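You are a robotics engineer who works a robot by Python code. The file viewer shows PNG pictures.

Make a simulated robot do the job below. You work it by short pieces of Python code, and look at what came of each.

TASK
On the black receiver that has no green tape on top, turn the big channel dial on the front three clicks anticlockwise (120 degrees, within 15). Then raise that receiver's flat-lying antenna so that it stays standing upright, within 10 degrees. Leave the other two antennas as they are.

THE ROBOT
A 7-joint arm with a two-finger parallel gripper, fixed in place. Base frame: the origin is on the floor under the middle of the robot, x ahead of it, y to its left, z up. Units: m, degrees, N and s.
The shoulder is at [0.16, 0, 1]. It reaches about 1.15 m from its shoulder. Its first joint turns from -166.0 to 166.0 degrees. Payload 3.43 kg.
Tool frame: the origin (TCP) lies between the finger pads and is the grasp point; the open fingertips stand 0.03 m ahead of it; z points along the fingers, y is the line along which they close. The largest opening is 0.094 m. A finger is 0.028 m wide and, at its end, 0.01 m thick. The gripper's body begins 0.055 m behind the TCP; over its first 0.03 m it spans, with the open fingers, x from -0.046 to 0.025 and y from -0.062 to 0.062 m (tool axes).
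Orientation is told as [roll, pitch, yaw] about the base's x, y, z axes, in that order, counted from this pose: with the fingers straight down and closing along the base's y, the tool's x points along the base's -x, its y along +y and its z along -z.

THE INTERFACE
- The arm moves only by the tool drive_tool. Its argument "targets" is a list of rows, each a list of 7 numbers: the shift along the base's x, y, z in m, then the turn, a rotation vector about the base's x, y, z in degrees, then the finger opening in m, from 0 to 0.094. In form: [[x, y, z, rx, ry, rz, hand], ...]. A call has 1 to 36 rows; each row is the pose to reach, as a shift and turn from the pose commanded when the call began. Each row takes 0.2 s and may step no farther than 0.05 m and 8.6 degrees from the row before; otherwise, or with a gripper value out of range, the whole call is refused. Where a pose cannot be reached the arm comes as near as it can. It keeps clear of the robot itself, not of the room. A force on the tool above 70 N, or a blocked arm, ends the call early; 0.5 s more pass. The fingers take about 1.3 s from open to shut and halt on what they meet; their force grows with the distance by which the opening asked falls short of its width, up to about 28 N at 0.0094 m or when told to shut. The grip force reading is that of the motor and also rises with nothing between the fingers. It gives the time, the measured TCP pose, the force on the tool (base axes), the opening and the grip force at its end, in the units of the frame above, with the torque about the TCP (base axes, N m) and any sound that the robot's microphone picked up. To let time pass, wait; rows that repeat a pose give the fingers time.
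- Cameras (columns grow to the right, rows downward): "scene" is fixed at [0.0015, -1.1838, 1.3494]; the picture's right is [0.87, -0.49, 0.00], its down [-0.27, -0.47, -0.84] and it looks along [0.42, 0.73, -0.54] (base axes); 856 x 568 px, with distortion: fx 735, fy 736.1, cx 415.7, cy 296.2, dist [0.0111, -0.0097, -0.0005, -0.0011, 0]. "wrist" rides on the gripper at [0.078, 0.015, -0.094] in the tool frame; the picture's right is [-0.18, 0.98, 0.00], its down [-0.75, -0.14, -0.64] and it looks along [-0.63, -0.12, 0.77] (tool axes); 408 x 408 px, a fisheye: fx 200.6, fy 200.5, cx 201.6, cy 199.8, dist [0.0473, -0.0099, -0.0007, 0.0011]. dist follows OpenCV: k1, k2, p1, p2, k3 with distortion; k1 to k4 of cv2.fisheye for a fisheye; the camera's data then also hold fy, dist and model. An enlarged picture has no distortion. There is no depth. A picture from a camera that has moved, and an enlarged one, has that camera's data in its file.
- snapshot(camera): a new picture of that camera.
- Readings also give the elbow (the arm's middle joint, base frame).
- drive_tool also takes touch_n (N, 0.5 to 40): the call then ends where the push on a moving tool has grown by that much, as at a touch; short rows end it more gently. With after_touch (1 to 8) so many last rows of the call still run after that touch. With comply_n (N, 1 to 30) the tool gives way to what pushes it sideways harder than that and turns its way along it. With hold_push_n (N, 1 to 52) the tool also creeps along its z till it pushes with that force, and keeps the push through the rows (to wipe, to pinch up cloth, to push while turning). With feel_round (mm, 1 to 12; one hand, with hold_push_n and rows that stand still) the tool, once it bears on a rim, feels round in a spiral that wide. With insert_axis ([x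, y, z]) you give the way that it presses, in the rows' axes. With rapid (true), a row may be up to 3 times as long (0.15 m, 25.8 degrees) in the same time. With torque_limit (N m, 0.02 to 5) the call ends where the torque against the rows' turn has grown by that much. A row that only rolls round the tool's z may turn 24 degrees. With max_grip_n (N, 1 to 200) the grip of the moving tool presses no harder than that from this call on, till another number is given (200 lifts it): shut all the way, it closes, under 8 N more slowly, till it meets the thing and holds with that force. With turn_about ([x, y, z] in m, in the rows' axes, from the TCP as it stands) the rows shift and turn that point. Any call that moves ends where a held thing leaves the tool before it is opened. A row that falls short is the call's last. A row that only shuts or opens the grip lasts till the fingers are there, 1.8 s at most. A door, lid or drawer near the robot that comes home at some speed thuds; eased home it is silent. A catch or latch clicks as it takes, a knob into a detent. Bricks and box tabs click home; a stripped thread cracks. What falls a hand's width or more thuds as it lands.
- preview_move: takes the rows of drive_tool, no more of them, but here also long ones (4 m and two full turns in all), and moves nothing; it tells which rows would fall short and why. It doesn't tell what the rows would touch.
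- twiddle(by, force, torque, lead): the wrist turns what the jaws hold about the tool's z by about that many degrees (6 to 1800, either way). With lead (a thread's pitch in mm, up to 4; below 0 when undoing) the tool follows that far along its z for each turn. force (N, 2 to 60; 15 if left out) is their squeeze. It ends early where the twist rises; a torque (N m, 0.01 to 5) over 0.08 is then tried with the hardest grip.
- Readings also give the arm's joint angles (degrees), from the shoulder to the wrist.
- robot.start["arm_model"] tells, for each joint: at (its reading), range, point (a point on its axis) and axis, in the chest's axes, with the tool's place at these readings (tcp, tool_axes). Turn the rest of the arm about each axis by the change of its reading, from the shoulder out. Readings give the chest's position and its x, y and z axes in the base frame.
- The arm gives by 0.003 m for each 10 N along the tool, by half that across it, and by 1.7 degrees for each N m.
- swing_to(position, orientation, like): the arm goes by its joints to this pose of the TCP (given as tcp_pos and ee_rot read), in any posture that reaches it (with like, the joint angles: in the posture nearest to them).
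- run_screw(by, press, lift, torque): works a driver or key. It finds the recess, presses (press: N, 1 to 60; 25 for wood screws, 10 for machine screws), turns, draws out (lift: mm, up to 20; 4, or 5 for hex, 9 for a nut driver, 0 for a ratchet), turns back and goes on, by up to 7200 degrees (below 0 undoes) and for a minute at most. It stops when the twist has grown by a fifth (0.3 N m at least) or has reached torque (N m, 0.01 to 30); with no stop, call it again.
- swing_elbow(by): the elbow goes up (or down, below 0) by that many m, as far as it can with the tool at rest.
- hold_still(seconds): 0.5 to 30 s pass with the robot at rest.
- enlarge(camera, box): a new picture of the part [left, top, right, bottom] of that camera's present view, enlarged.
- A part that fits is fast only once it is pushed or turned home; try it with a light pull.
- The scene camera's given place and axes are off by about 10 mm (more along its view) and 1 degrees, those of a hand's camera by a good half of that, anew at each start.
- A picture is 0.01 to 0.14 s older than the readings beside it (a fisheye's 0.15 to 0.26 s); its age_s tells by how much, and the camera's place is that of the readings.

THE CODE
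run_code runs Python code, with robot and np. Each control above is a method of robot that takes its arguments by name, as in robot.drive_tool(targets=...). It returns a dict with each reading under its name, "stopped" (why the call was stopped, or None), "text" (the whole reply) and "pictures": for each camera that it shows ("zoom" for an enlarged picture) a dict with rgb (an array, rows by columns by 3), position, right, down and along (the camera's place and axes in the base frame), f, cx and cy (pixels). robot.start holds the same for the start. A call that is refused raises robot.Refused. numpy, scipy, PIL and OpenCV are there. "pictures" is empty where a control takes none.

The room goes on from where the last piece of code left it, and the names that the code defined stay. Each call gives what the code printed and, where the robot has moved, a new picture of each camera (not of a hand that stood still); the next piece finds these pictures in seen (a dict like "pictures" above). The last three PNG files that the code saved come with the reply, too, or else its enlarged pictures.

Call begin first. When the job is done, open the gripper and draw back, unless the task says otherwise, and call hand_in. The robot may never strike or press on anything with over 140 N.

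Request:
begin()

```text
The code runs in /workdir/runs/start0.
time_s: 0.0
tcp_pos: [0.2482, -0.4251, 1.1405]
ee_rot: [0.0, 0.0, 0.0]
wrist_force: [-0.2, 0.6, 0.0]
wrist_torque: [-0.01, 0.0, -0.02]
finger_gap: 0.0938
finger_force: 0.1
joint angles: [77.5, -3.0, -0.8, 118.7, -0.1, 64.3, -78.3]
elbow: [0.1634, -0.0173, 1.5015]
chest position: [0.1599, 0.0006, 0.9987]
chest axes: [[1.0, 0.0002, -0.0003], [-0.0002, 1.0, 0.0], [0.0003, 0.0, 1.0]]
at 0 s; pictures: scene, wrist
```

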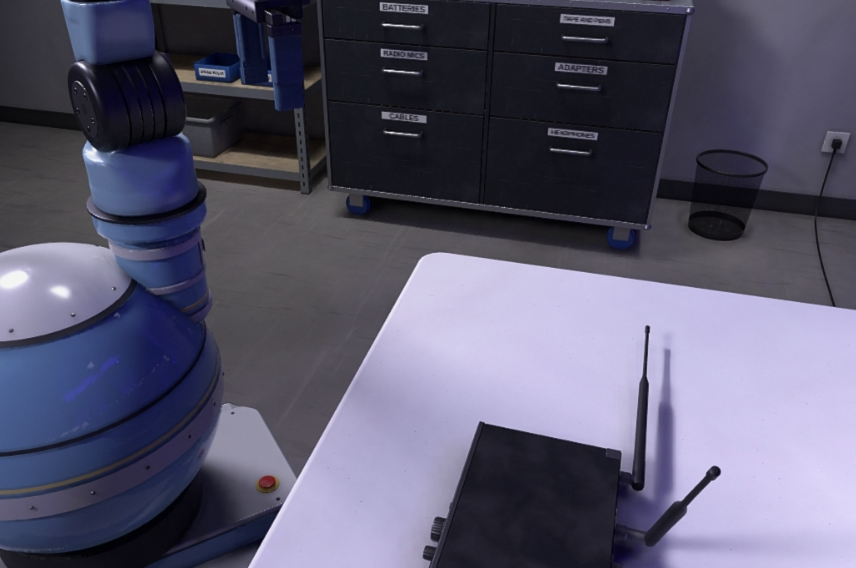

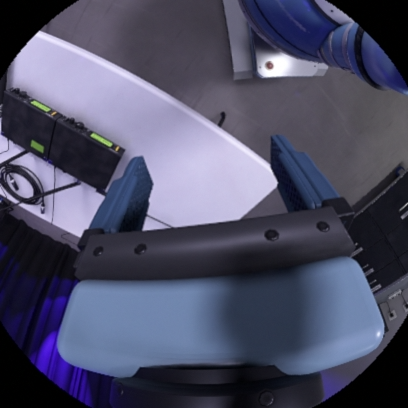

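```python
s=robot.start
for k,v in s.items():
    if k=='pictures':
        for c,p in v.items():
            print(c,{a:(b if a!='rgb' else b.shape) for a,b in p.items()})
    else: print(k,v)
a=robot.enlarge(camera='wrist',box=[0,60,150,230])
b=robot.enlarge(camera='scene',box=[400,300,760,568])
print(a['text']);print(b['text'])
```

```text
stopped None
text time_s: 0.0
tcp_pos: [0.2482, -0.4251, 1.1405]
ee_rot: [0.0, 0.0, 0.0]
wrist_force: [-0.2, 0.6, 0.0]
wrist_torque: [-0.01, 0.0, -0.02]
finger_gap: 0.0938
finger_force: 0.1
joint angles: [77.5, -3.0, -0.8, 118.7, -0.1, 64.3, -78.3]
elbow: [0.1634, -0.0173, 1.5015]
chest position: [0.1599, 0.0006, 0.9987]
chest axes: [[1.0, 0.0002, -0.0003], [-0.0002, 1.0, 0.0], [0.0003, 0.0, 1.0]]
time_s 0.0
tcp_pos [0.2482, -0.4251, 1.1405]
ee_rot [0.0, 0.0, 0.0]
wrist_force [-0.2, 0.6, 0.0]
wrist_torque [-0.01, 0.0, -0.02]
finger_gap 0.0938
finger_force 0.1
joint angles [77.5, -3.0, -0.8, 118.7, -0.1, 64.3, -78.3]
elbow [0.1634, -0.0173, 1.5015]
chest position [0.1599, 0.0006, 0.9987]
chest axes [[1.0, 0.0002, -0.0003], [-0.0002, 1.0, 0.0], [0.0003, 0.0, 1.0]]
scene {'position': array([ 0.0015, -1.1838,  1.3494]), 'right': array([ 0.8697, -0.4936,  0.    ]), 'down': array([-0.2654, -0.4676, -0.8432]), 'along': array([ 0.4162,  0.7333, -0.5377]), 'f': 735.0, 'cx': 415.7, 'cy': 296.2, 'fy': 736.1, 'dist': array([ 0.0111, -0.0097, -0.0005, -0.0011,  0.    ]), 'model': 'radial', 'age_s': 0.068, 'rgb': (568, 856, 3)}
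wrist {'position': array([ 0.1711, -0.4106,  1.2333]), 'right': array([0.1841, 0.9829, 0.001 ]), 'down': array([ 0.7549, -0.142 ,  0.6403]), 'along': array([ 0.6295, -0.1172, -0.7681]), 'f': 200.6, 'cx': 201.6, 'cy': 199.8, 'fy': 200.5, 'dist': array([ 0.0473, -0.0099, -0.0007,  0.0011]), 'model': 'fisheye', 'age_s': 0.224, 'rgb': (408, 408, 3)}
arm_model {'at': [77.51, -3.02, -0.8, 118.73, -0.05, 64.28, -78.29], 'range': [[-164.0, 164.0], [-84.0, 118.0], [-147.0, 147.0], [2.0, 147.0], [-164.0, 164.0], [-115.0, 115.0], [-172.0, 172.0]], 'point': [[-0.0003, 0.0, -0.1585], [-0.0003, 0.0, 0.0015], [-0.0021, 0.0077, 0.1508], [0.0025, -0.0163, 0.5013], [0.0321, -0.1592, 0.4786], [0.0872, -0.4242, 0.3482], [0.0872, -0.4242, 0.2782]], 'axis': [[0.0003, 0.0, -1.0], [0.9763, 0.2163, 0.0003], [-0.0117, 0.0514, 0.9986], [0.9792, 0.2027, 0.001], [0.1831, -0.8822, -0.4338], [0.9792, 0.2031, 0.0002], [0.0003, -0.0001, -1.0]], 'slides': [False, False, False, False, False, False, False], 'tcp': [0.0872, -0.4243, 0.1432], 'tool_axes': [[-1.0, -0.0002, -0.0003], [-0.0002, 1.0, -0.0001], [0.0003, -0.0001, -1.0]]}
0.86 times; it has an f, cx and cy of its own
2.13 times; it has an f, cx and cy of its own
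at 0 s; pictures: 002_zoom.png, 003_zoom.png
```

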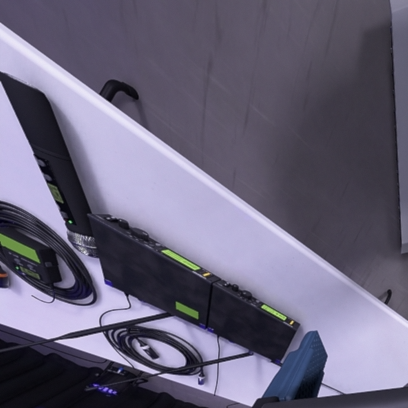

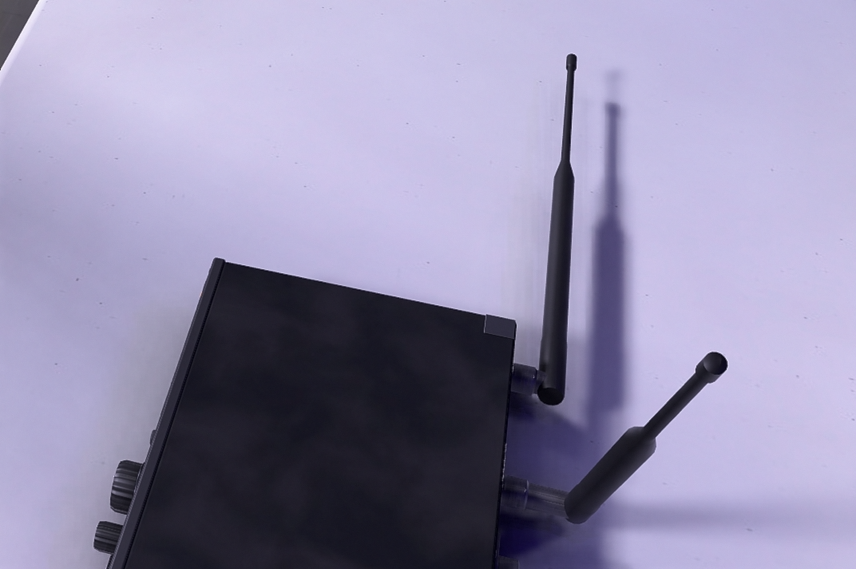

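```python
import cv2, numpy as np
from scipy.spatial.transform import Rotation as Rot
from PIL import Image
R0=np.diag([-1.,1,-1])
def R_of(rpy): return Rot.from_euler('xyz',rpy,degrees=True).as_matrix()@R0
def rpy_of(R): return Rot.from_matrix(R@R0.T).as_euler('xyz',degrees=True)
cur={'p':np.array(s['tcp_pos']),'R':R_of(s['ee_rot']),'g':0.094}
last=s
def show(r):
    print({k:r[k] for k in ['time_s','tcp_pos','ee_rot','wrist_force','wrist_torque','finger_gap','finger_force','joint angles','elbow','stopped'] if k in r})
    ex=[l for l in r['text'].split('\n') if not any(l.startswith(k) for k in ['time_s','tcp_pos','ee_rot','wrist_force','wrist_torque','finger_gap','finger_force','joint angles','elbow','chest'])]
    if ex: print(ex)
def rows_to(p,R=None,g=None,step=0.04,astep=7,n=None):
    R=cur['R'] if R is None else R
    g=cur['g'] if g is None else g
    d=np.array(p)-cur['p']; rv=Rot.from_matrix(R@cur['R'].T).as_rotvec(degrees=True)
    if n is None: n=int(max(1,np.ceil(np.linalg.norm(d)/step),np.ceil(np.linalg.norm(rv)/astep)))
    return [list(d*i/n)+list(rv*i/n)+[g] for i in range(1,n+1)]
def sync(r):
    cur['p']=np.array(r['tcp_pos']);cur['R']=R_of(r['ee_rot'])
def go(p,R=None,g=None,step=0.04,astep=7,n=None,quiet=False,**kw):
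    global last
    rows=rows_to(p,R,g,step,astep,n)
    r=robot.drive_tool(targets=[[float(x) for x in q] for q in rows],**kw)
    cur['p']=np.array(p,float)
    if R is not None: cur['R']=R
    if g is not None: cur['g']=g
    if r['stopped']: sync(r)
    last=r
    if not quiet: show(r)
    return r
def ray(c,u,v):
    m=c.get('model'); K=np.array([[c['f'],0,c['cx']],[0,c.get('fy',c['f']),c['cy']],[0,0,1]])
    pt=np.array([[[u,v]]],float)
    if m=='fisheye': x,y=cv2.fisheye.undistortPoints(pt,K,np.array(c['dist']))[0,0]
    elif m=='radial': x,y=cv2.undistortPoints(pt,K,np.array(c['dist']))[0,0]
    else: x,y=(u-c['cx'])/c['f'],(v-c['cy'])/c.get('fy',c['f'])
    d=np.array(c['along'])+x*np.array(c['right'])+y*np.array(c['down'])
    return np.array(c['position']),d/np.linalg.norm(d)
def proj(c,P):
    P=np.atleast_2d(P)-c['position']; Q=np.stack([P@c['right'],P@c['down'],P@c['along']],1)
    m=c.get('model'); K=np.array([[c['f'],0,c['cx']],[0,c.get('fy',c['f']),c['cy']],[0,0,1]])
    if m=='fisheye': return cv2.fisheye.projectPoints(Q[None],np.zeros(3),np.zeros(3),K,np.array(c['dist']))[0][0]
    D=np.array(c['dist']) if m=='radial' else np.zeros(5)
    return cv2.projectPoints(Q,np.zeros(3),np.zeros(3),K,D)[0][:,0]
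def tri(obs):
    A=np.zeros((3,3));b=np.zeros(3);L=[]
    for c,u,v in obs:
        o,d=ray(c,u,v);M=np.eye(3)-np.outer(d,d);A+=M;b+=M@o;L.append((o,M))
    P=np.linalg.solve(A,b)
    return P.round(4),[round(float(np.linalg.norm(M@(P-o))),4) for o,M in L]
def atz(c,u,v,z):
    o,d=ray(c,u,v);return (o+d*(z-o[2])/d[2]).round(4)
def save(c,name,k=2,gam=0.6):
    im=(255*(c['rgb']/255.)**gam).astype(np.uint8)
    Image.fromarray(cv2.resize(im,None,fx=k,fy=k,interpolation=cv2.INTER_CUBIC)).save(name)
Z0=b['pictures']['zoom']; print({k:v for k,v in Z0.items() if k!='rgb'})
W0=s['pictures']['wrist'];S0=s['pictures']['scene']
r=go([0.27,-0.72,1.10])
W1=r['pictures']['wrist'];save(W1,'w1.png')
```

```text
{'position': array([ 0.0015, -1.1838,  1.3494]), 'right': array([ 0.8697, -0.4936,  0.    ]), 'down': array([-0.2654, -0.4676, -0.8432]), 'along': array([ 0.4162,  0.7333, -0.5377]), 'f': 1562.8, 'cx': 78.7, 'cy': -8.2, 'age_s': 0.068}
{'time_s': 2.8, 'tcp_pos': [0.2694, -0.7189, 1.1018], 'ee_rot': [0.0, 0.0, 0.0], 'wrist_force': [0.2, 0.1, -0.1], 'wrist_torque': [-0.01, 0.01, 0.0], 'finger_gap': 0.0938, 'finger_force': 0.0, 'joint angles': [79.9, 31.0, -2.3, 77.2, 1.2, 71.8, -82.3], 'elbow': [0.2091, -0.2912, 1.4058], 'stopped': None}
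["joints allow a turn about the tool's z of: [290.0, -100.0]"]
Traceback (most recent call last):
  File "code2", line 61, in <module>
    W1=r['pictures']['wrist'];save(W1,'w1.png')
       ~~~~~~~~~~~~~^^^^^^^^^
KeyError: 'wrist'
at 3 s; pictures: scene, wrist
```

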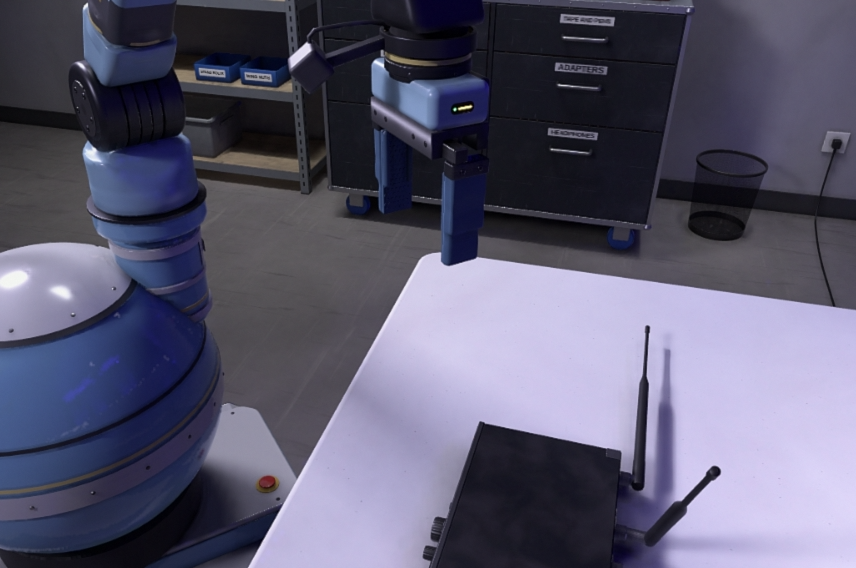

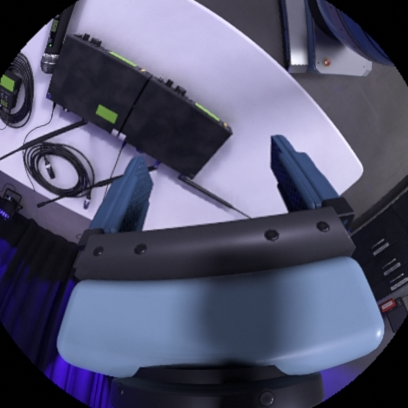

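```python
W1=seen['wrist'];save(W1,'w1.png')
a=robot.enlarge(camera='wrist',box=[120,50,270,220]);Z1=a['pictures']['zoom'];save(Z1,'z1.png')
print({k:v for k,v in Z1.items() if k!='rgb'})
print('front top corner',tri([(Z0,218,259),(W1,232,133),(W0,125,150)]))
print('rear top corner',tri([(Z0,515,321),(W1,191,178),(W0,103,193)]))
print('ant tip',tri([(Z0,571,57),(W1,249,217)]))
```

```text
{'position': array([ 0.1921, -0.7031,  1.1964]), 'right': array([0.1843, 0.9829, 0.    ]), 'down': array([ 0.7539, -0.1413,  0.6416]), 'along': array([ 0.6307, -0.1183, -0.767 ]), 'f': 384.3, 'cx': 221.6, 'cy': 367.1, 'age_s': 0.246}
front top corner (array([ 0.3689, -0.662 ,  0.7588]), [0.0176, 0.0032, 0.0177])
rear top corner (array([ 0.474 , -0.7841,  0.7697]), [0.0126, 0.0063, 0.0064])
ant tip (array([ 0.6465, -0.6419,  0.7835]), [0.0168, 0.0168])
at 3 s; pictures: w1.png, z1.png
```

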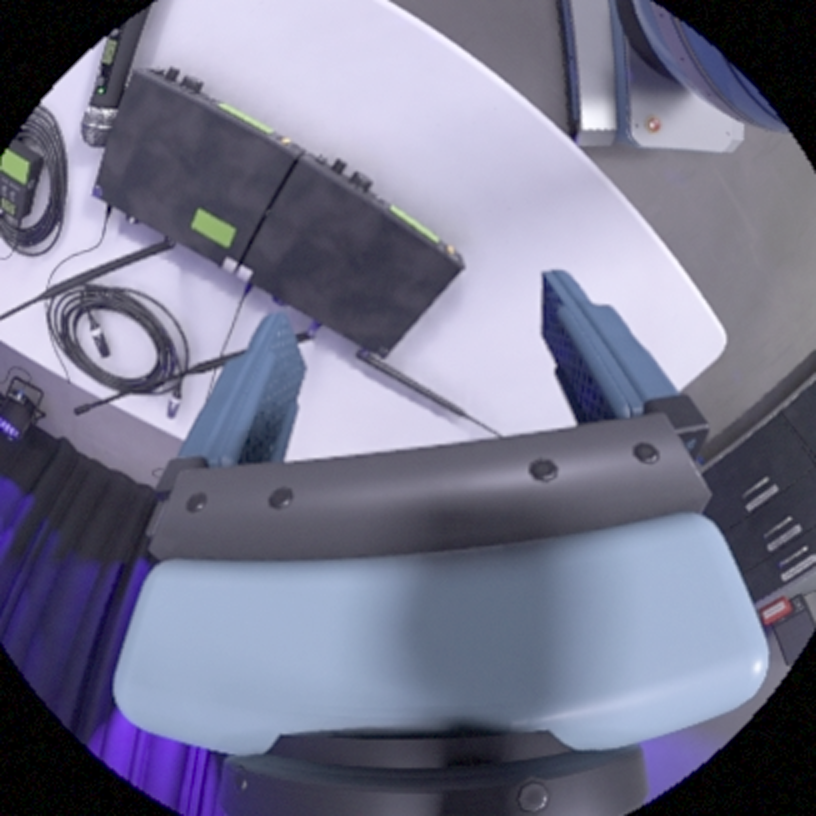

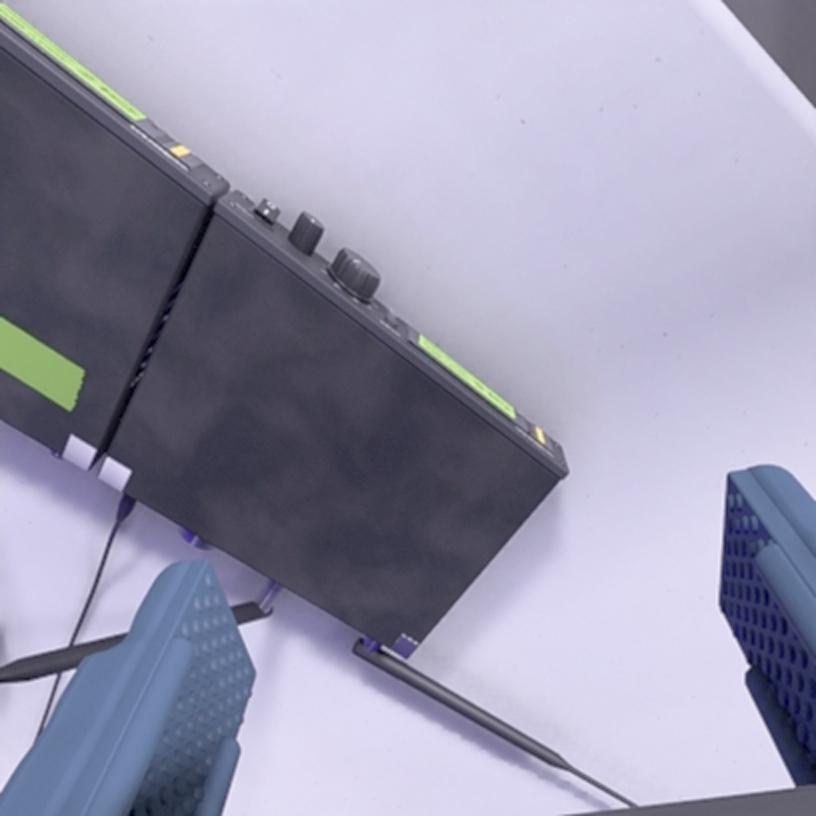

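```python
for z in (0.76,0.8):
  print(z,[atz(Z1,u/2,v/2,z) for u,v in [(565,474),(215,207),(408,657),(95,480),(355,270)]])
  print('scene',[atz(Z0,u,v,z) for u,v in [(218,259),(515,321),(108,568)]])
r=go([0.18,-0.66,1.0])
a=robot.snapshot(camera='wrist');W2=a['pictures']['wrist'];save(W2,'w2.png')
```

```text
0.76 [array([ 0.3715, -0.6653,  0.76  ]), array([ 0.2134, -0.8163,  0.76  ]), array([ 0.479 , -0.7814,  0.76  ]), array([ 0.3249, -0.9334,  0.76  ]), array([ 0.2504, -0.7582,  0.76  ])]
scene [array([ 0.389 , -0.6571,  0.76  ]), array([ 0.4984, -0.7743,  0.76  ]), array([ 0.2339, -0.8006,  0.76  ])]
0.8 [array([ 0.3551, -0.6687,  0.8   ]), array([ 0.2114, -0.806 ,  0.8   ]), array([ 0.4527, -0.7742,  0.8   ]), array([ 0.3127, -0.9123,  0.8   ]), array([ 0.2451, -0.7531,  0.8   ])]
scene [array([ 0.3627, -0.6928,  0.8   ]), array([ 0.4647, -0.8021,  0.8   ]), array([ 0.2182, -0.8266,  0.8   ])]
{'time_s': 4.1, 'tcp_pos': [0.1789, -0.6566, 0.9992], 'ee_rot': [0.0, 0.0, 0.0], 'wrist_force': [-0.2, 0.7, -0.1], 'wrist_torque': [-0.02, 0.0, 0.0], 'finger_gap': 0.0938, 'finger_force': 0.1, 'joint angles': [85.8, 27.5, -3.5, 97.1, 2.0, 55.4, -90.0], 'elbow': [0.176, -0.2676, 1.4209], 'stopped': None}
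["joints allow a turn about the tool's z of: [310.0, -130.0]"]
at 4 s; pictures: scene, wrist, w2.png
```

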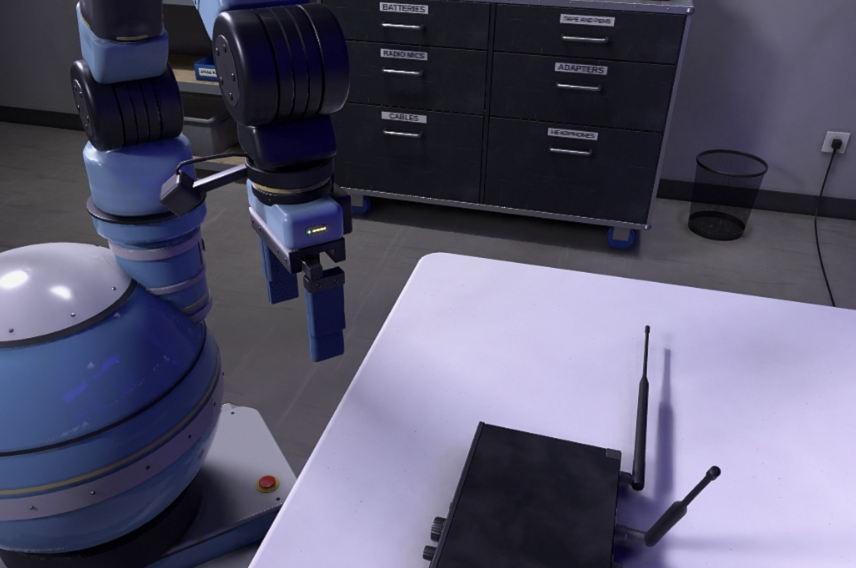

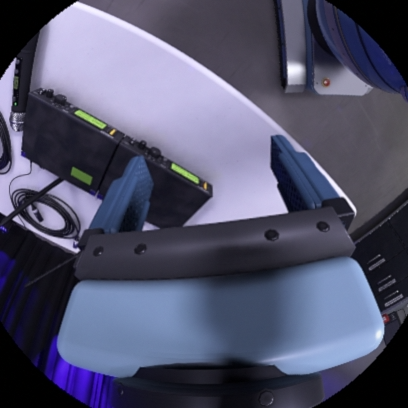

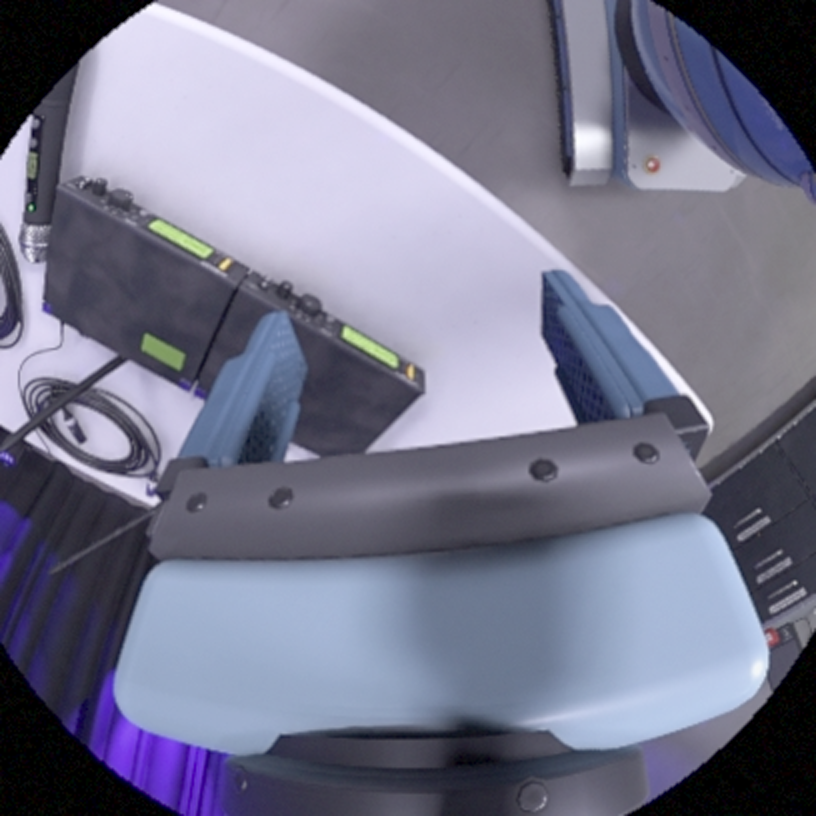

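```python
def frame(h):
    global ein,elat
    ein=np.array([np.cos(np.radians(h)),np.sin(np.radians(h)),0]);elat=np.array([-ein[1],ein[0],0])
frame(-46.3);up=np.array([0,0,1.])
D=np.array([0.255,-0.757,0.735])
r=go(D-0.08*ein+0.13*up,R_of([0,0,-46.3+10]))
robot.hold_still(seconds=0.5)
def zoomat(P,half=50,name=None,cam='wrist',k=2,gam=0.6):
    c=robot.snapshot(camera=cam)['pictures'][cam]
    u,v=proj(c,P)[0]
    H,W=c['rgb'].shape[:2]
    u=min(max(u,half),W-half);v=min(max(v,half),H-half)
    z=robot.enlarge(camera=cam,box=[int(u-half),int(v-half),int(u+half),int(v+half)])['pictures']['zoom']
    if name: save(z,name,k,gam)
    return z
Z3=zoomat(D+0.03*elat,100,'z3.png')
Z3b=zoomat(D,35,'z3b.png')
```

```text
{'time_s': 5.8, 'tcp_pos': [0.2004, -0.6996, 0.8636], 'ee_rot': [0.2, -0.1, -36.5], 'wrist_force': [0.0, 0.2, -0.1], 'wrist_torque': [-0.01, 0.01, 0.01], 'finger_gap': 0.0938, 'finger_force': 0.0, 'joint angles': [79.4, 41.1, -10.8, 94.0, 10.2, 45.9, -58.2], 'elbow': [0.2171, -0.3539, 1.3475], 'stopped': None}
["joints allow a turn about the tool's z of: [270.0, -160.0]"]
at 6 s; pictures: scene, wrist, z3.png, z3b.png
```

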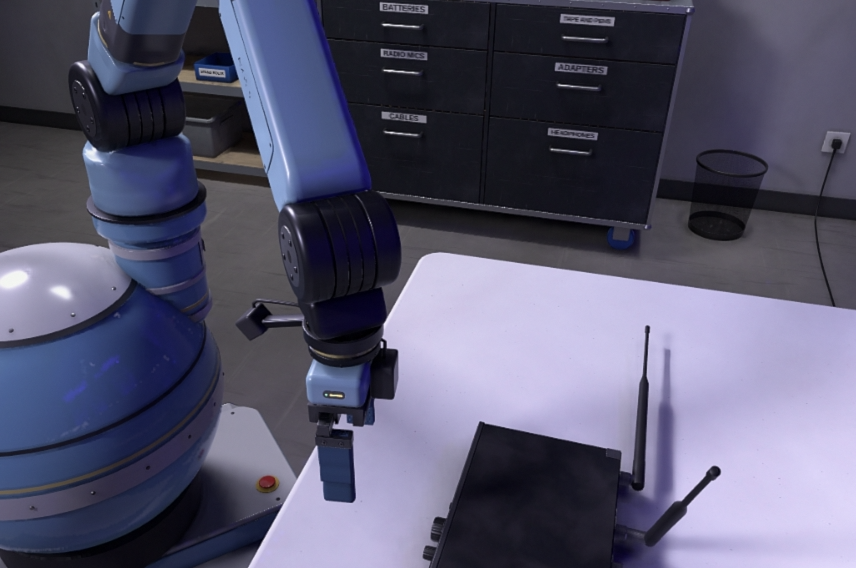

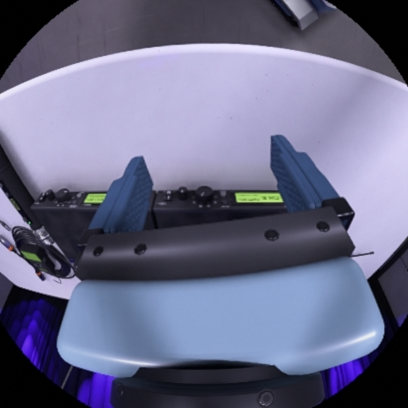

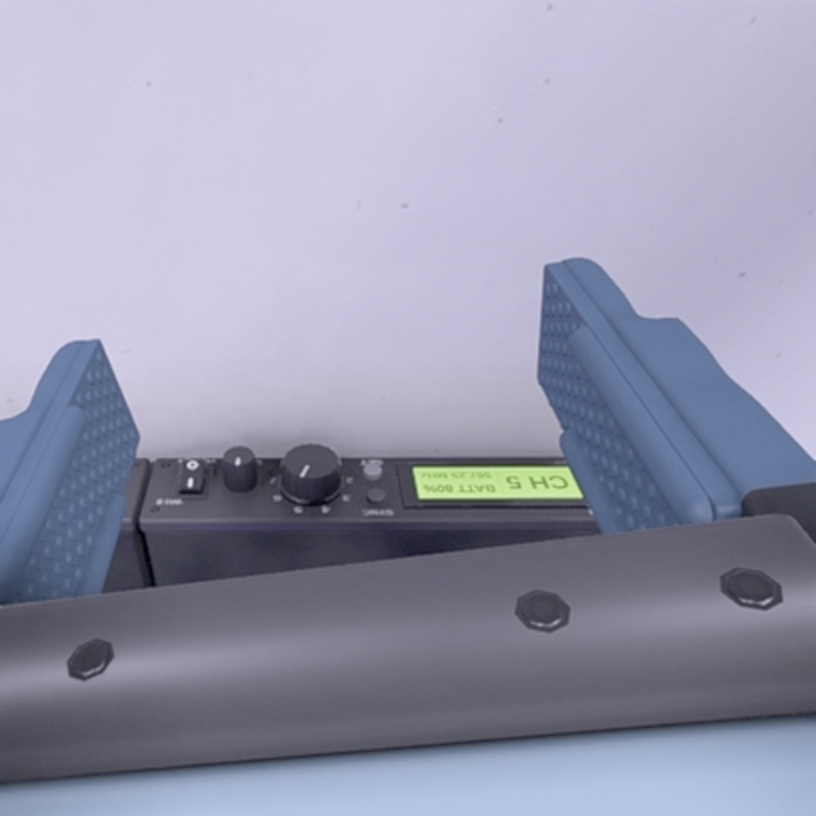

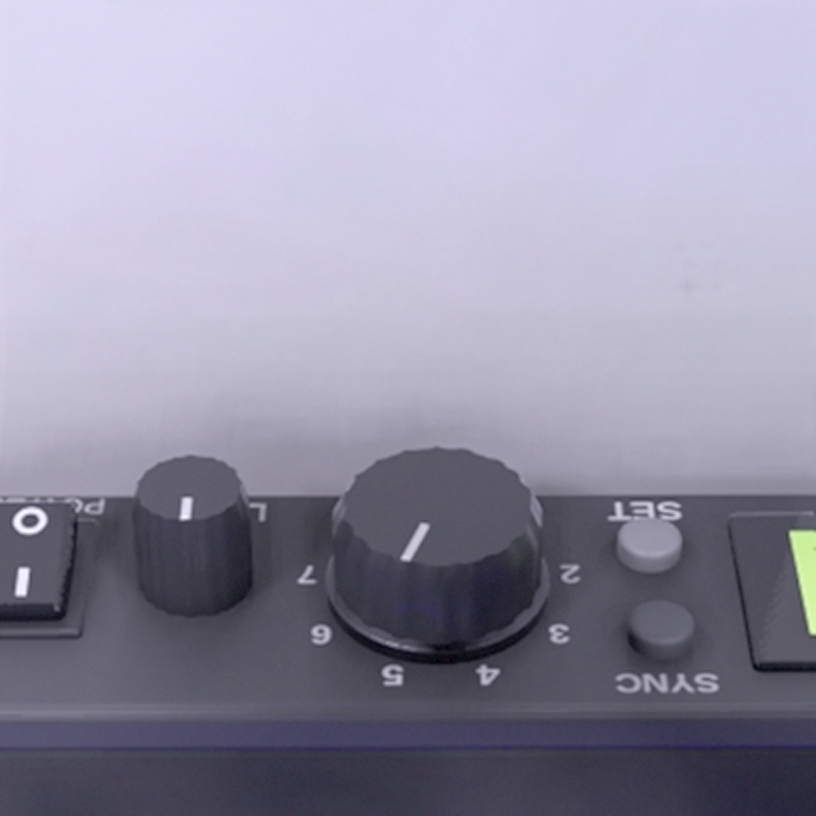

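```python
views={}
def rec(name,z):
    views[name]=(z,np.array(last['tcp_pos']),R_of(last['ee_rot']))
rec('z3b',Z3b);rec('z3',Z3)
print(tri([(Z3b,437/2,505/2),(Z1,361/2,258/2)]))
r=go(D-0.0*ein+0.10*up+0.0*elat,R_of([0,0,-46.3+10]),quiet=True)
last=robot.hold_still(seconds=0.5);show(last)
rec('z4',zoomat(D,50,'z4.png'))
r=go(D-0.09*ein+0.07*up+0.05*elat,R_of([0,0,-46.3-15]),quiet=True)
last=robot.hold_still(seconds=0.5);show(last)
rec('z5',zoomat(D,45,'z5.png'))
r=go(D-0.09*ein+0.07*up-0.05*elat,R_of([0,0,-46.3+35]),quiet=True)
last=robot.hold_still(seconds=0.5);show(last)
rec('z6',zoomat(D,45,'z6.png'))
```

```text
(array([ 0.248 , -0.7513,  0.7634]), [0.0033, 0.0033])
{'time_s': 7.8, 'tcp_pos': [0.2569, -0.7554, 0.8357], 'ee_rot': [0.0, -0.1, -36.3], 'wrist_force': [0.3, 0.0, -0.5], 'wrist_torque': [-0.01, -0.01, 0.0], 'finger_gap': 0.0938, 'finger_force': 0.0, 'joint angles': [76.4, 48.6, -10.4, 83.0, 10.5, 49.3, -53.8], 'elbow': [0.2473, -0.3933, 1.2986], 'stopped': None}
['mean force: [0.14, -0.47, -0.28]']
{'time_s': 9.6, 'tcp_pos': [0.2293, -0.655, 0.8051], 'ee_rot': [-0.1, -0.2, -61.2], 'wrist_force': [-0.4, -0.7, 0.9], 'wrist_torque': [0.0, 0.01, 0.04], 'finger_gap': 0.0938, 'finger_force': 0.0, 'joint angles': [72.6, 42.6, -15.5, 102.4, 17.5, 37.0, -36.9], 'elbow': [0.2621, -0.3542, 1.3388], 'stopped': None}
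['mean force: [0.26, 0.23, 0.01]']
{'time_s': 12.2, 'tcp_pos': [0.1557, -0.7261, 0.8044], 'ee_rot': [0.2, 0.1, -11.6], 'wrist_force': [0.3, 0.7, 0.4], 'wrist_torque': [-0.01, -0.01, 0.01], 'finger_gap': 0.0938, 'finger_force': 0.0, 'joint angles': [88.4, 47.3, -2.9, 90.0, 3.0, 42.9, -81.1], 'elbow': [0.1693, -0.3944, 1.3088], 'stopped': None}
['mean force: [-0.04, 0.11, 0.1]']
at 12 s; pictures: scene, wrist, z4.png, z5.png, z6.png
```

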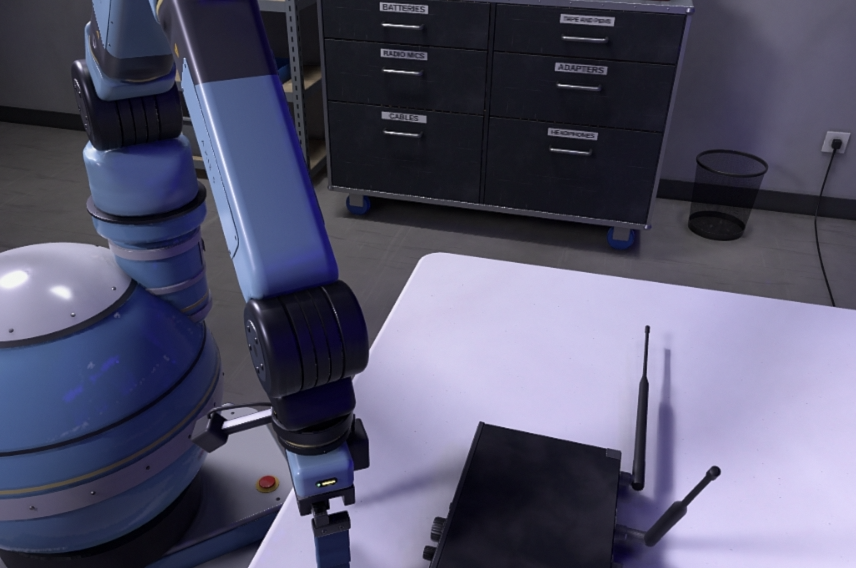

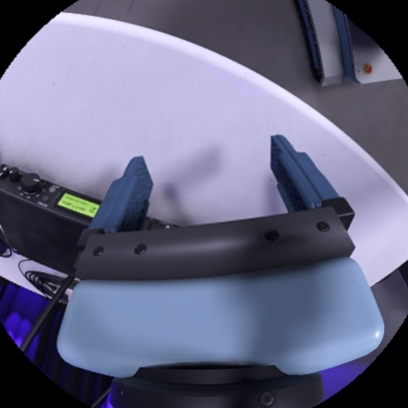

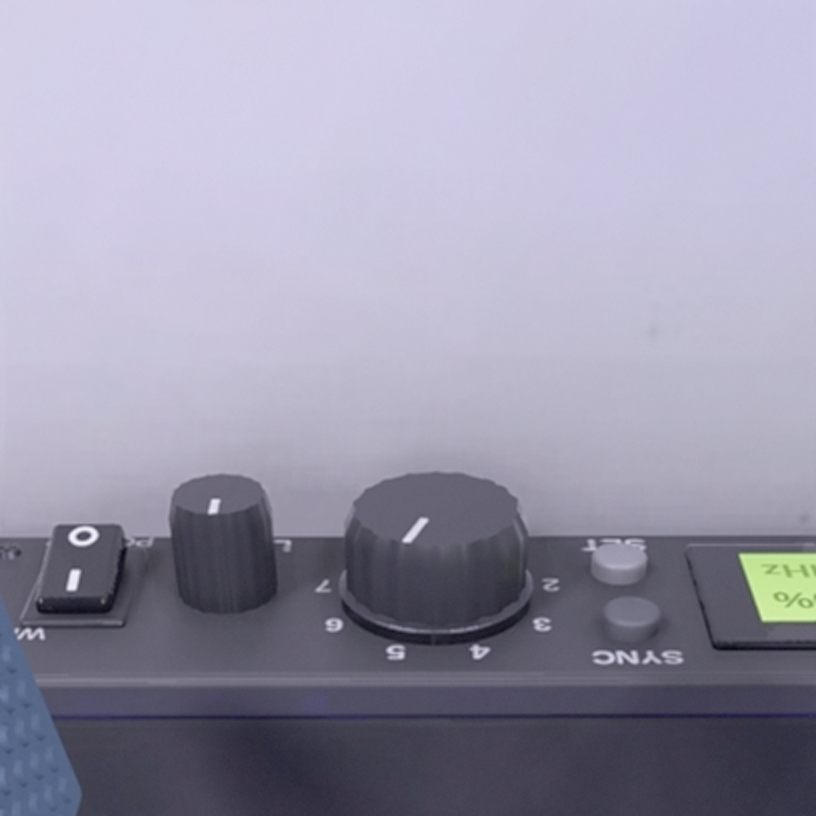

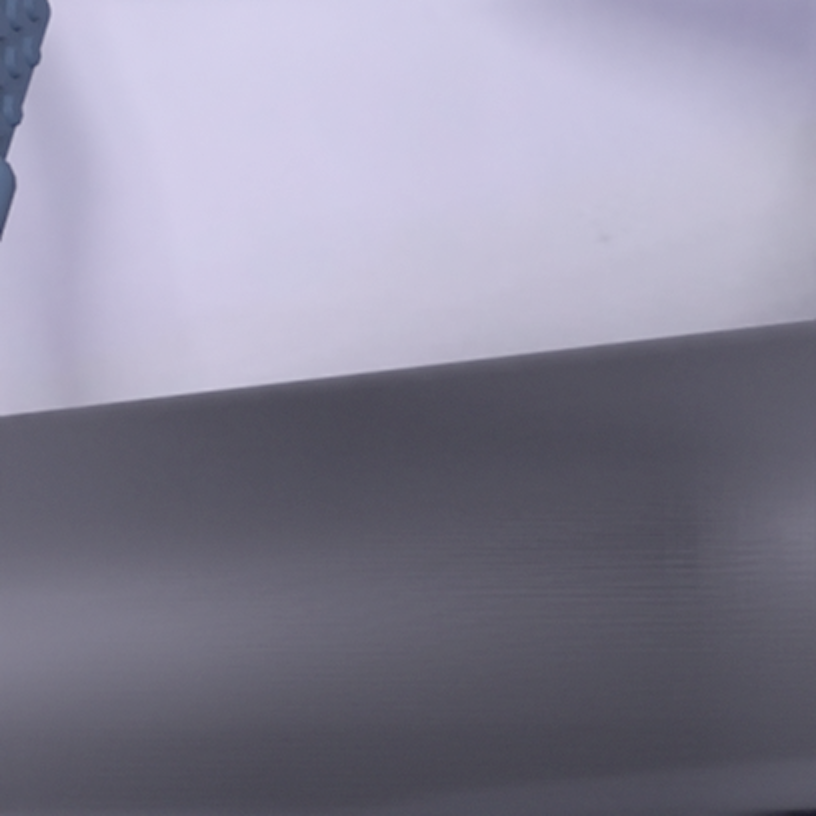

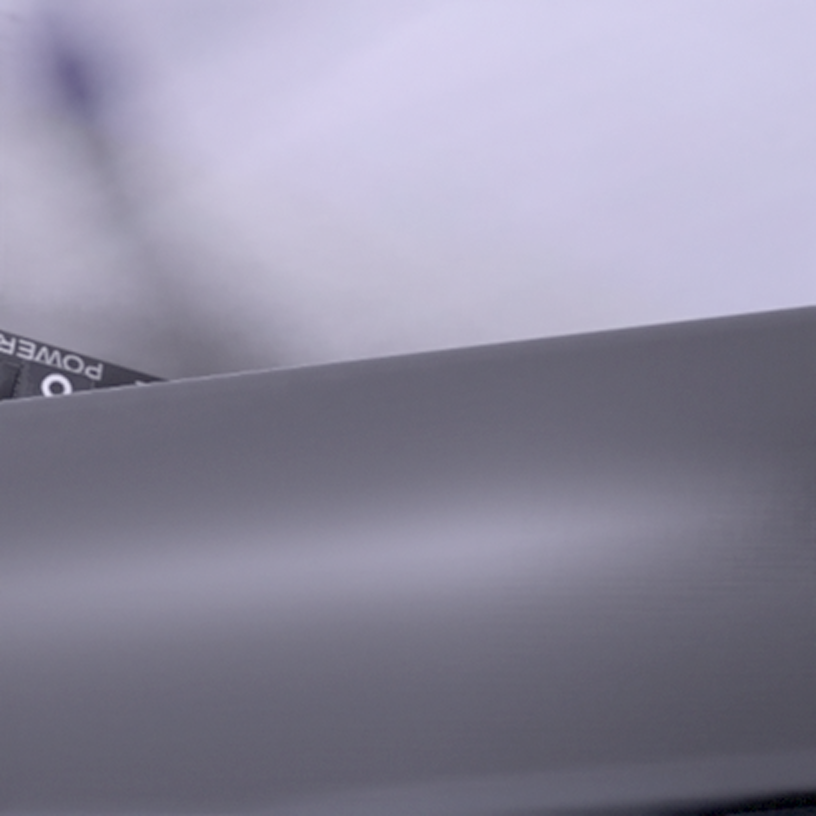

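```python
pts={'dial_in':{'z3b':(425,524),'z4':(424,519)},
'dial_out':{'z3b':(406,560),'z4':(408,542)},
'small_mark':{'z3b':(186,509),'z4':(214,506)},
'O':{'z3b':(30,521),'z4':(83,536)},
'I':{'z3b':(22,582),'z4':(73,580)},
'n5':{'z3b':(393,675),'z4':(396,652)},
'n4':{'z3b':(488,675),'z4':(480,652)},
'n6':{'z3b':(321,634),'z4':(334,625)},
'n3':{'z3b':(559,634),'z4':(542,625)},
'disp_c':{'z3b':(790,531),'z4':(739,554)},
}
def o2(n,u,v): return (views[n][0],(u+0.5)/2-0.5,(v+0.5)/2-0.5)
for k,o in pts.items(): print(k,tri([o2(n,*uv) for n,uv in o.items()]))
```

```text
dial_in (array([ 0.2567, -0.757 ,  0.7536]), [0.0003, 0.0003])
dial_out (array([ 0.2554, -0.7586,  0.7597]), [0.0004, 0.0004])
small_mark (array([ 0.236 , -0.7747,  0.7523]), [0.0002, 0.0002])
O (array([ 0.2271, -0.7939,  0.7443]), [0.0, 0.0])
I (array([ 0.2286, -0.7956,  0.753 ]), [0.0, 0.0])
n5 (array([ 0.2635, -0.7696,  0.7638]), [0.0003, 0.0003])
n4 (array([ 0.2713, -0.7621,  0.764 ]), [0.0004, 0.0004])
n6 (array([ 0.2573, -0.7753,  0.7567]), [0.0002, 0.0002])
n3 (array([ 0.2774, -0.7561,  0.7571]), [0.0004, 0.0004])
disp_c (array([ 0.2965, -0.7347,  0.7414]), [0.0005, 0.0005])
at 12 s; pictures: none, as the robot has not moved
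```

```python
D=np.array([0.257,-0.757,0.751])
r=go(D-0.04*ein+0.12*up+0.02*elat,R_of([0,0,-46.3]),quiet=True)
last=robot.hold_still(seconds=0.5);show(last)
def enl(box,name=None,cam='wrist',k=2,gam=0.6):
    z=robot.enlarge(camera=cam,box=box)['pictures']['zoom']
    if name: save(z,name,k,gam)
    return z
def tool2base(P,r=None):
    r=r or last
    return np.array(r['tcp_pos'])+np.atleast_2d(P)@R_of(r['ee_rot']).T
def overlay(c,name,P,k=2,gam=0.6,lines=None):
    im=(255*(c['rgb']/255.)**gam).astype(np.uint8);im=cv2.resize(im,None,fx=k,fy=k,interpolation=cv2.INTER_CUBIC).copy()
    for u,v in proj(c,np.array(P,float)):
        cv2.circle(im,(int(round((u+.5)*k-.5)),int(round((v+.5)*k-.5))),2,(255,0,0),-1)
    Image.fromarray(im).save(name)
def tips(g): return np.array([[x,y*g/2,0.03] for x in (-.014,.014) for y in (-1,1)])
rec('f94',enl([110,105,310,245]))
overlay(views['f94'][0],'f94.png',tool2base(tips(0.0938)),k=3)
r=go(cur['p'],g=0.032,quiet=True);last=robot.hold_still(seconds=0.5);show(last)
rec('f32',enl([160,120,260,220]))
overlay(views['f32'][0],'f32.png',tool2base(tips(last['finger_gap'])),k=2)
print(views['f94'][0]['rgb'].shape,views['f32'][0]['rgb'].shape)
c=robot.snapshot(camera='scene')['pictures']['scene']
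u,v=proj(c,tool2base([0,0,-0.05]))[0]
enl([int(u-130),int(v-110),int(u+130),int(v+110)],'sc.png',cam='scene',k=1)
```

```text
{'time_s': 14.3, 'tcp_pos': [0.2432, -0.7117, 0.8711], 'ee_rot': [0.1, 0.1, -46.2], 'wrist_force': [-0.8, -0.2, -0.3], 'wrist_torque': [0.0, 0.02, 0.0], 'finger_gap': 0.0938, 'finger_force': 0.1, 'joint angles': [75.1, 42.0, -12.3, 91.0, 10.9, 48.1, -45.3], 'elbow': [0.2436, -0.355, 1.3399], 'stopped': None}
['mean force: [0.05, 0.34, -0.24]']
{'time_s': 15.9, 'tcp_pos': [0.244, -0.7127, 0.8711], 'ee_rot': [0.0, 0.1, -46.2], 'wrist_force': [-0.8, 0.5, 0.9], 'wrist_torque': [0.0, 0.01, -0.01], 'finger_gap': 0.0313, 'finger_force': 0.1, 'joint angles': [75.1, 42.2, -12.3, 90.9, 10.9, 48.2, -45.3], 'elbow': [0.2462, -0.3539, 1.3413], 'stopped': None}
['mean force: [-0.32, 0.19, 0.01]']
(408, 408, 3) (408, 408, 3)
at 16 s; pictures: scene, wrist, f94.png, f32.png, sc.png
```

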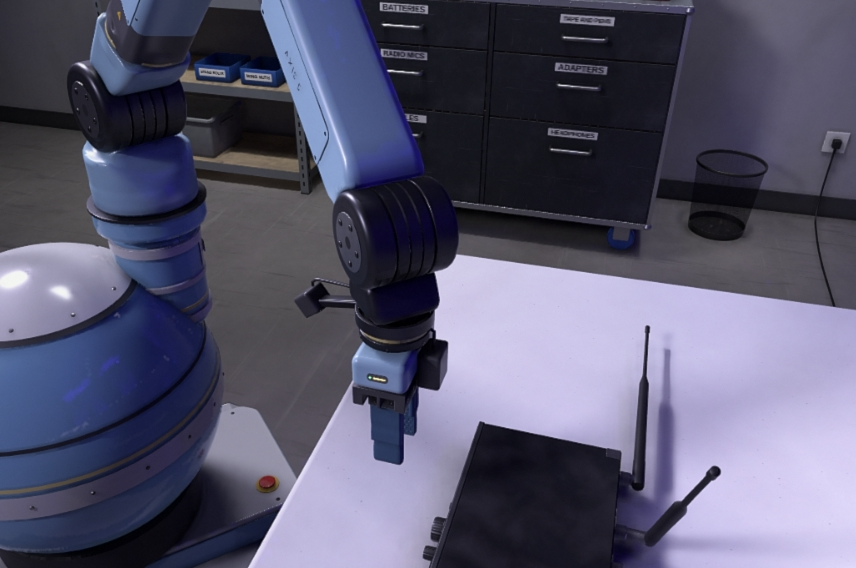

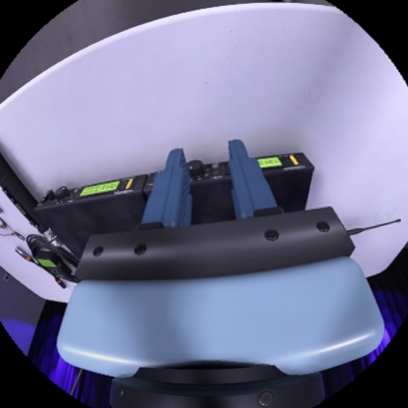

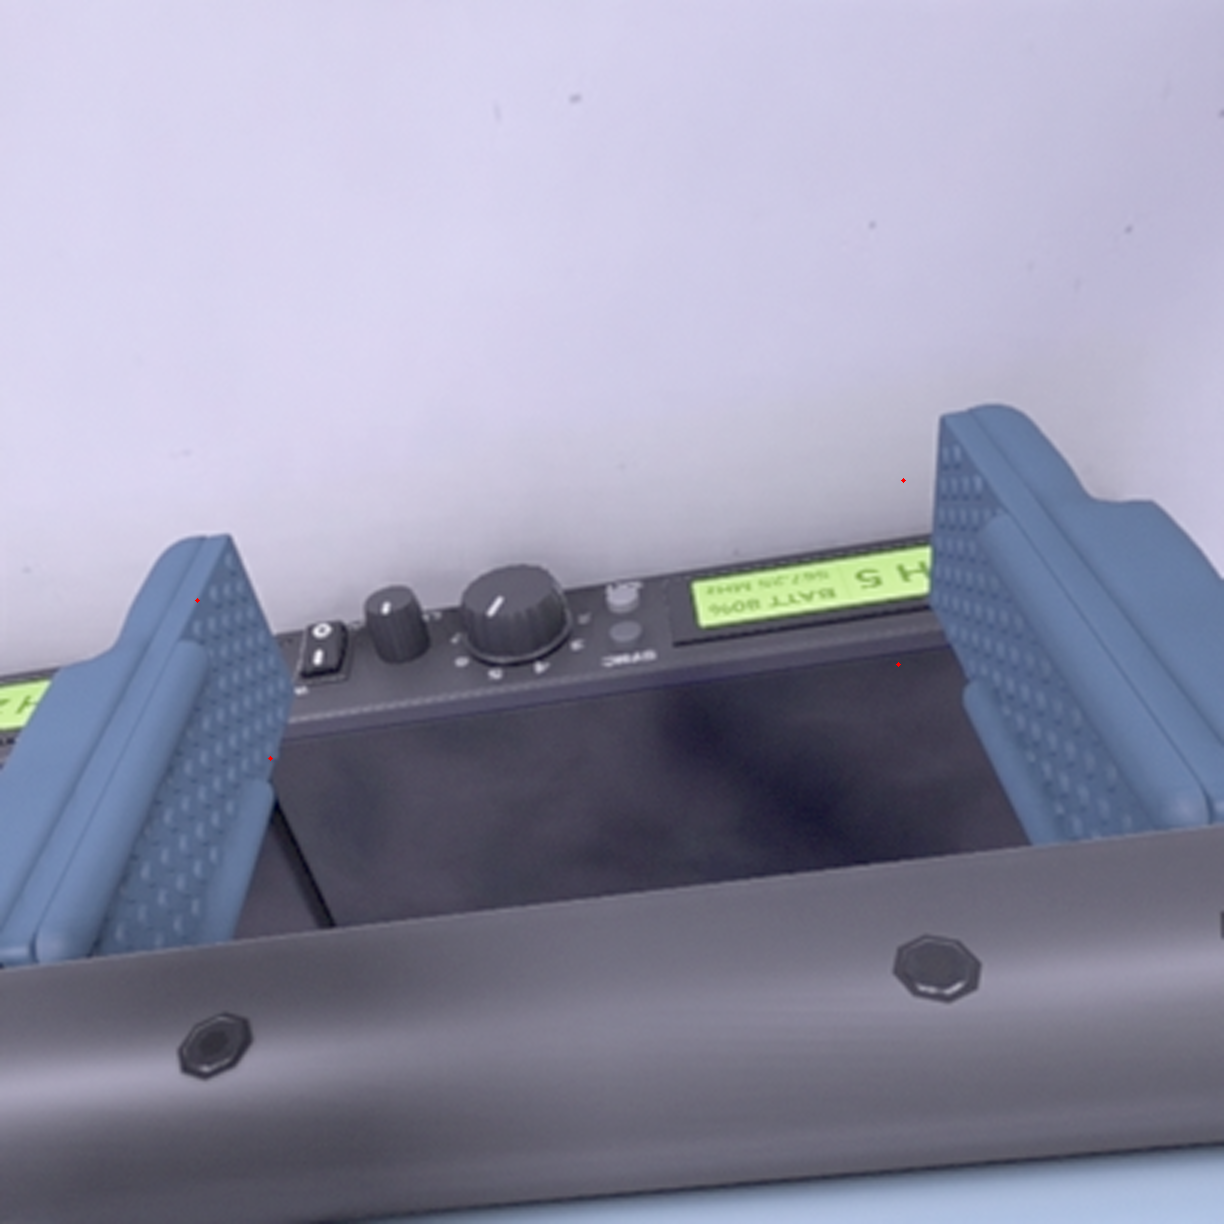

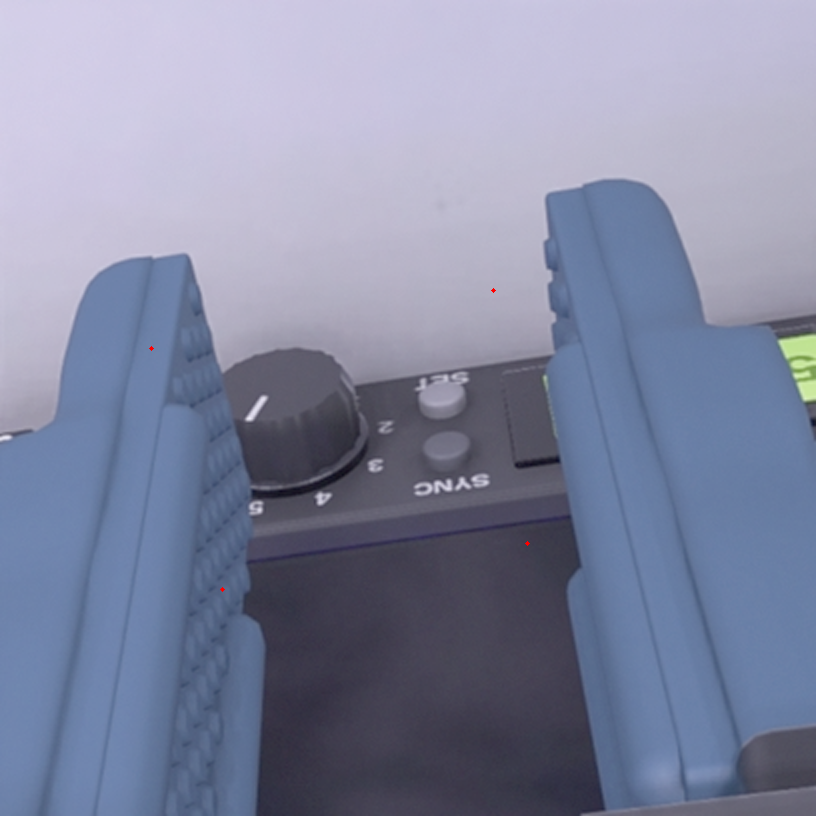

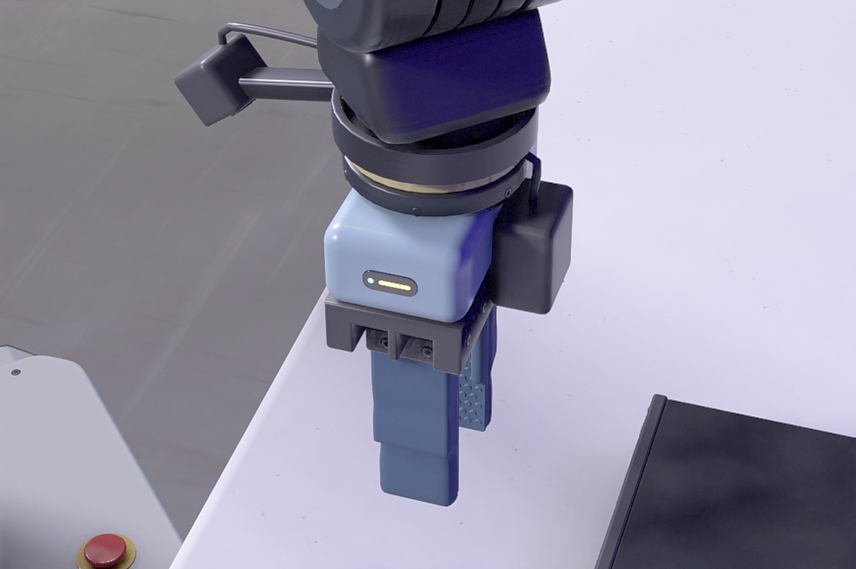

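```python
def Rpa(phi,al):
    p,a=np.radians([phi,al]);t=np.cos(p)*up+np.sin(p)*elat
    z=-(np.sin(a)*(-ein)+np.cos(a)*t);x=np.cos(a)*(-ein)-np.sin(a)*t
    return np.stack([x,np.cross(z,x),z],1)
def view(name,p,R,half=50,P=None):
    global last
    go(p,R,g=0.094,quiet=True);last=robot.hold_still(seconds=0.7);show(last)
    rec(name,zoomat(D if P is None else P,half,name+'.png'))
R=Rpa(-30,15);view('v1',D-0.11*R[:,2]-0.005*ein,R)
R=Rpa(0,35);view('v2',D-0.09*R[:,2]+0.0*ein,R)
R=Rpa(40,20);view('v3',D-0.11*R[:,2]-0.005*ein,R)
```

```text
{'time_s': 18.1, 'tcp_pos': [0.1955, -0.7669, 0.8432], 'ee_rot': [30.4, -12.9, -54.0], 'wrist_force': [-0.4, -0.5, -0.1], 'wrist_torque': [0.02, 0.01, -0.03], 'finger_gap': 0.0942, 'finger_force': 0.0, 'joint angles': [97.2, 53.9, 3.5, 74.7, 30.5, 67.1, -60.5], 'elbow': [0.1109, -0.4236, 1.2573], 'stopped': None}
['mean force: [-0.07, 0.14, 0.29]']
{'time_s': 20.4, 'tcp_pos': [0.2193, -0.7176, 0.8249], 'ee_rot': [-0.1, -34.9, -45.9], 'wrist_force': [-0.6, -0.5, -0.3], 'wrist_torque': [-0.02, 0.0, -0.02], 'finger_gap': 0.0942, 'finger_force': 0.0, 'joint angles': [110.0, 44.0, 24.2, 106.3, 47.6, 12.5, -94.5], 'elbow': [0.0486, -0.3579, 1.3317], 'stopped': None}
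['mean force: [0.13, -0.23, 0.29]']
{'time_s': 23.4, 'tcp_pos': [0.2756, -0.6788, 0.8309], 'ee_rot': [-41.8, -15.0, -33.0], 'wrist_force': [-0.2, 0.5, 0.4], 'wrist_torque': [0.01, -0.02, 0.0], 'finger_gap': 0.0942, 'finger_force': 0.0, 'joint angles': [76.7, 38.4, 3.4, 117.2, 59.0, -27.9, -100.5], 'elbow': [0.2404, -0.3325, 1.3646], 'stopped': None}
['mean force: [0.01, 0.09, -0.32]']
at 23 s; pictures: scene, wrist, v1.png, v2.png, v3.png
```

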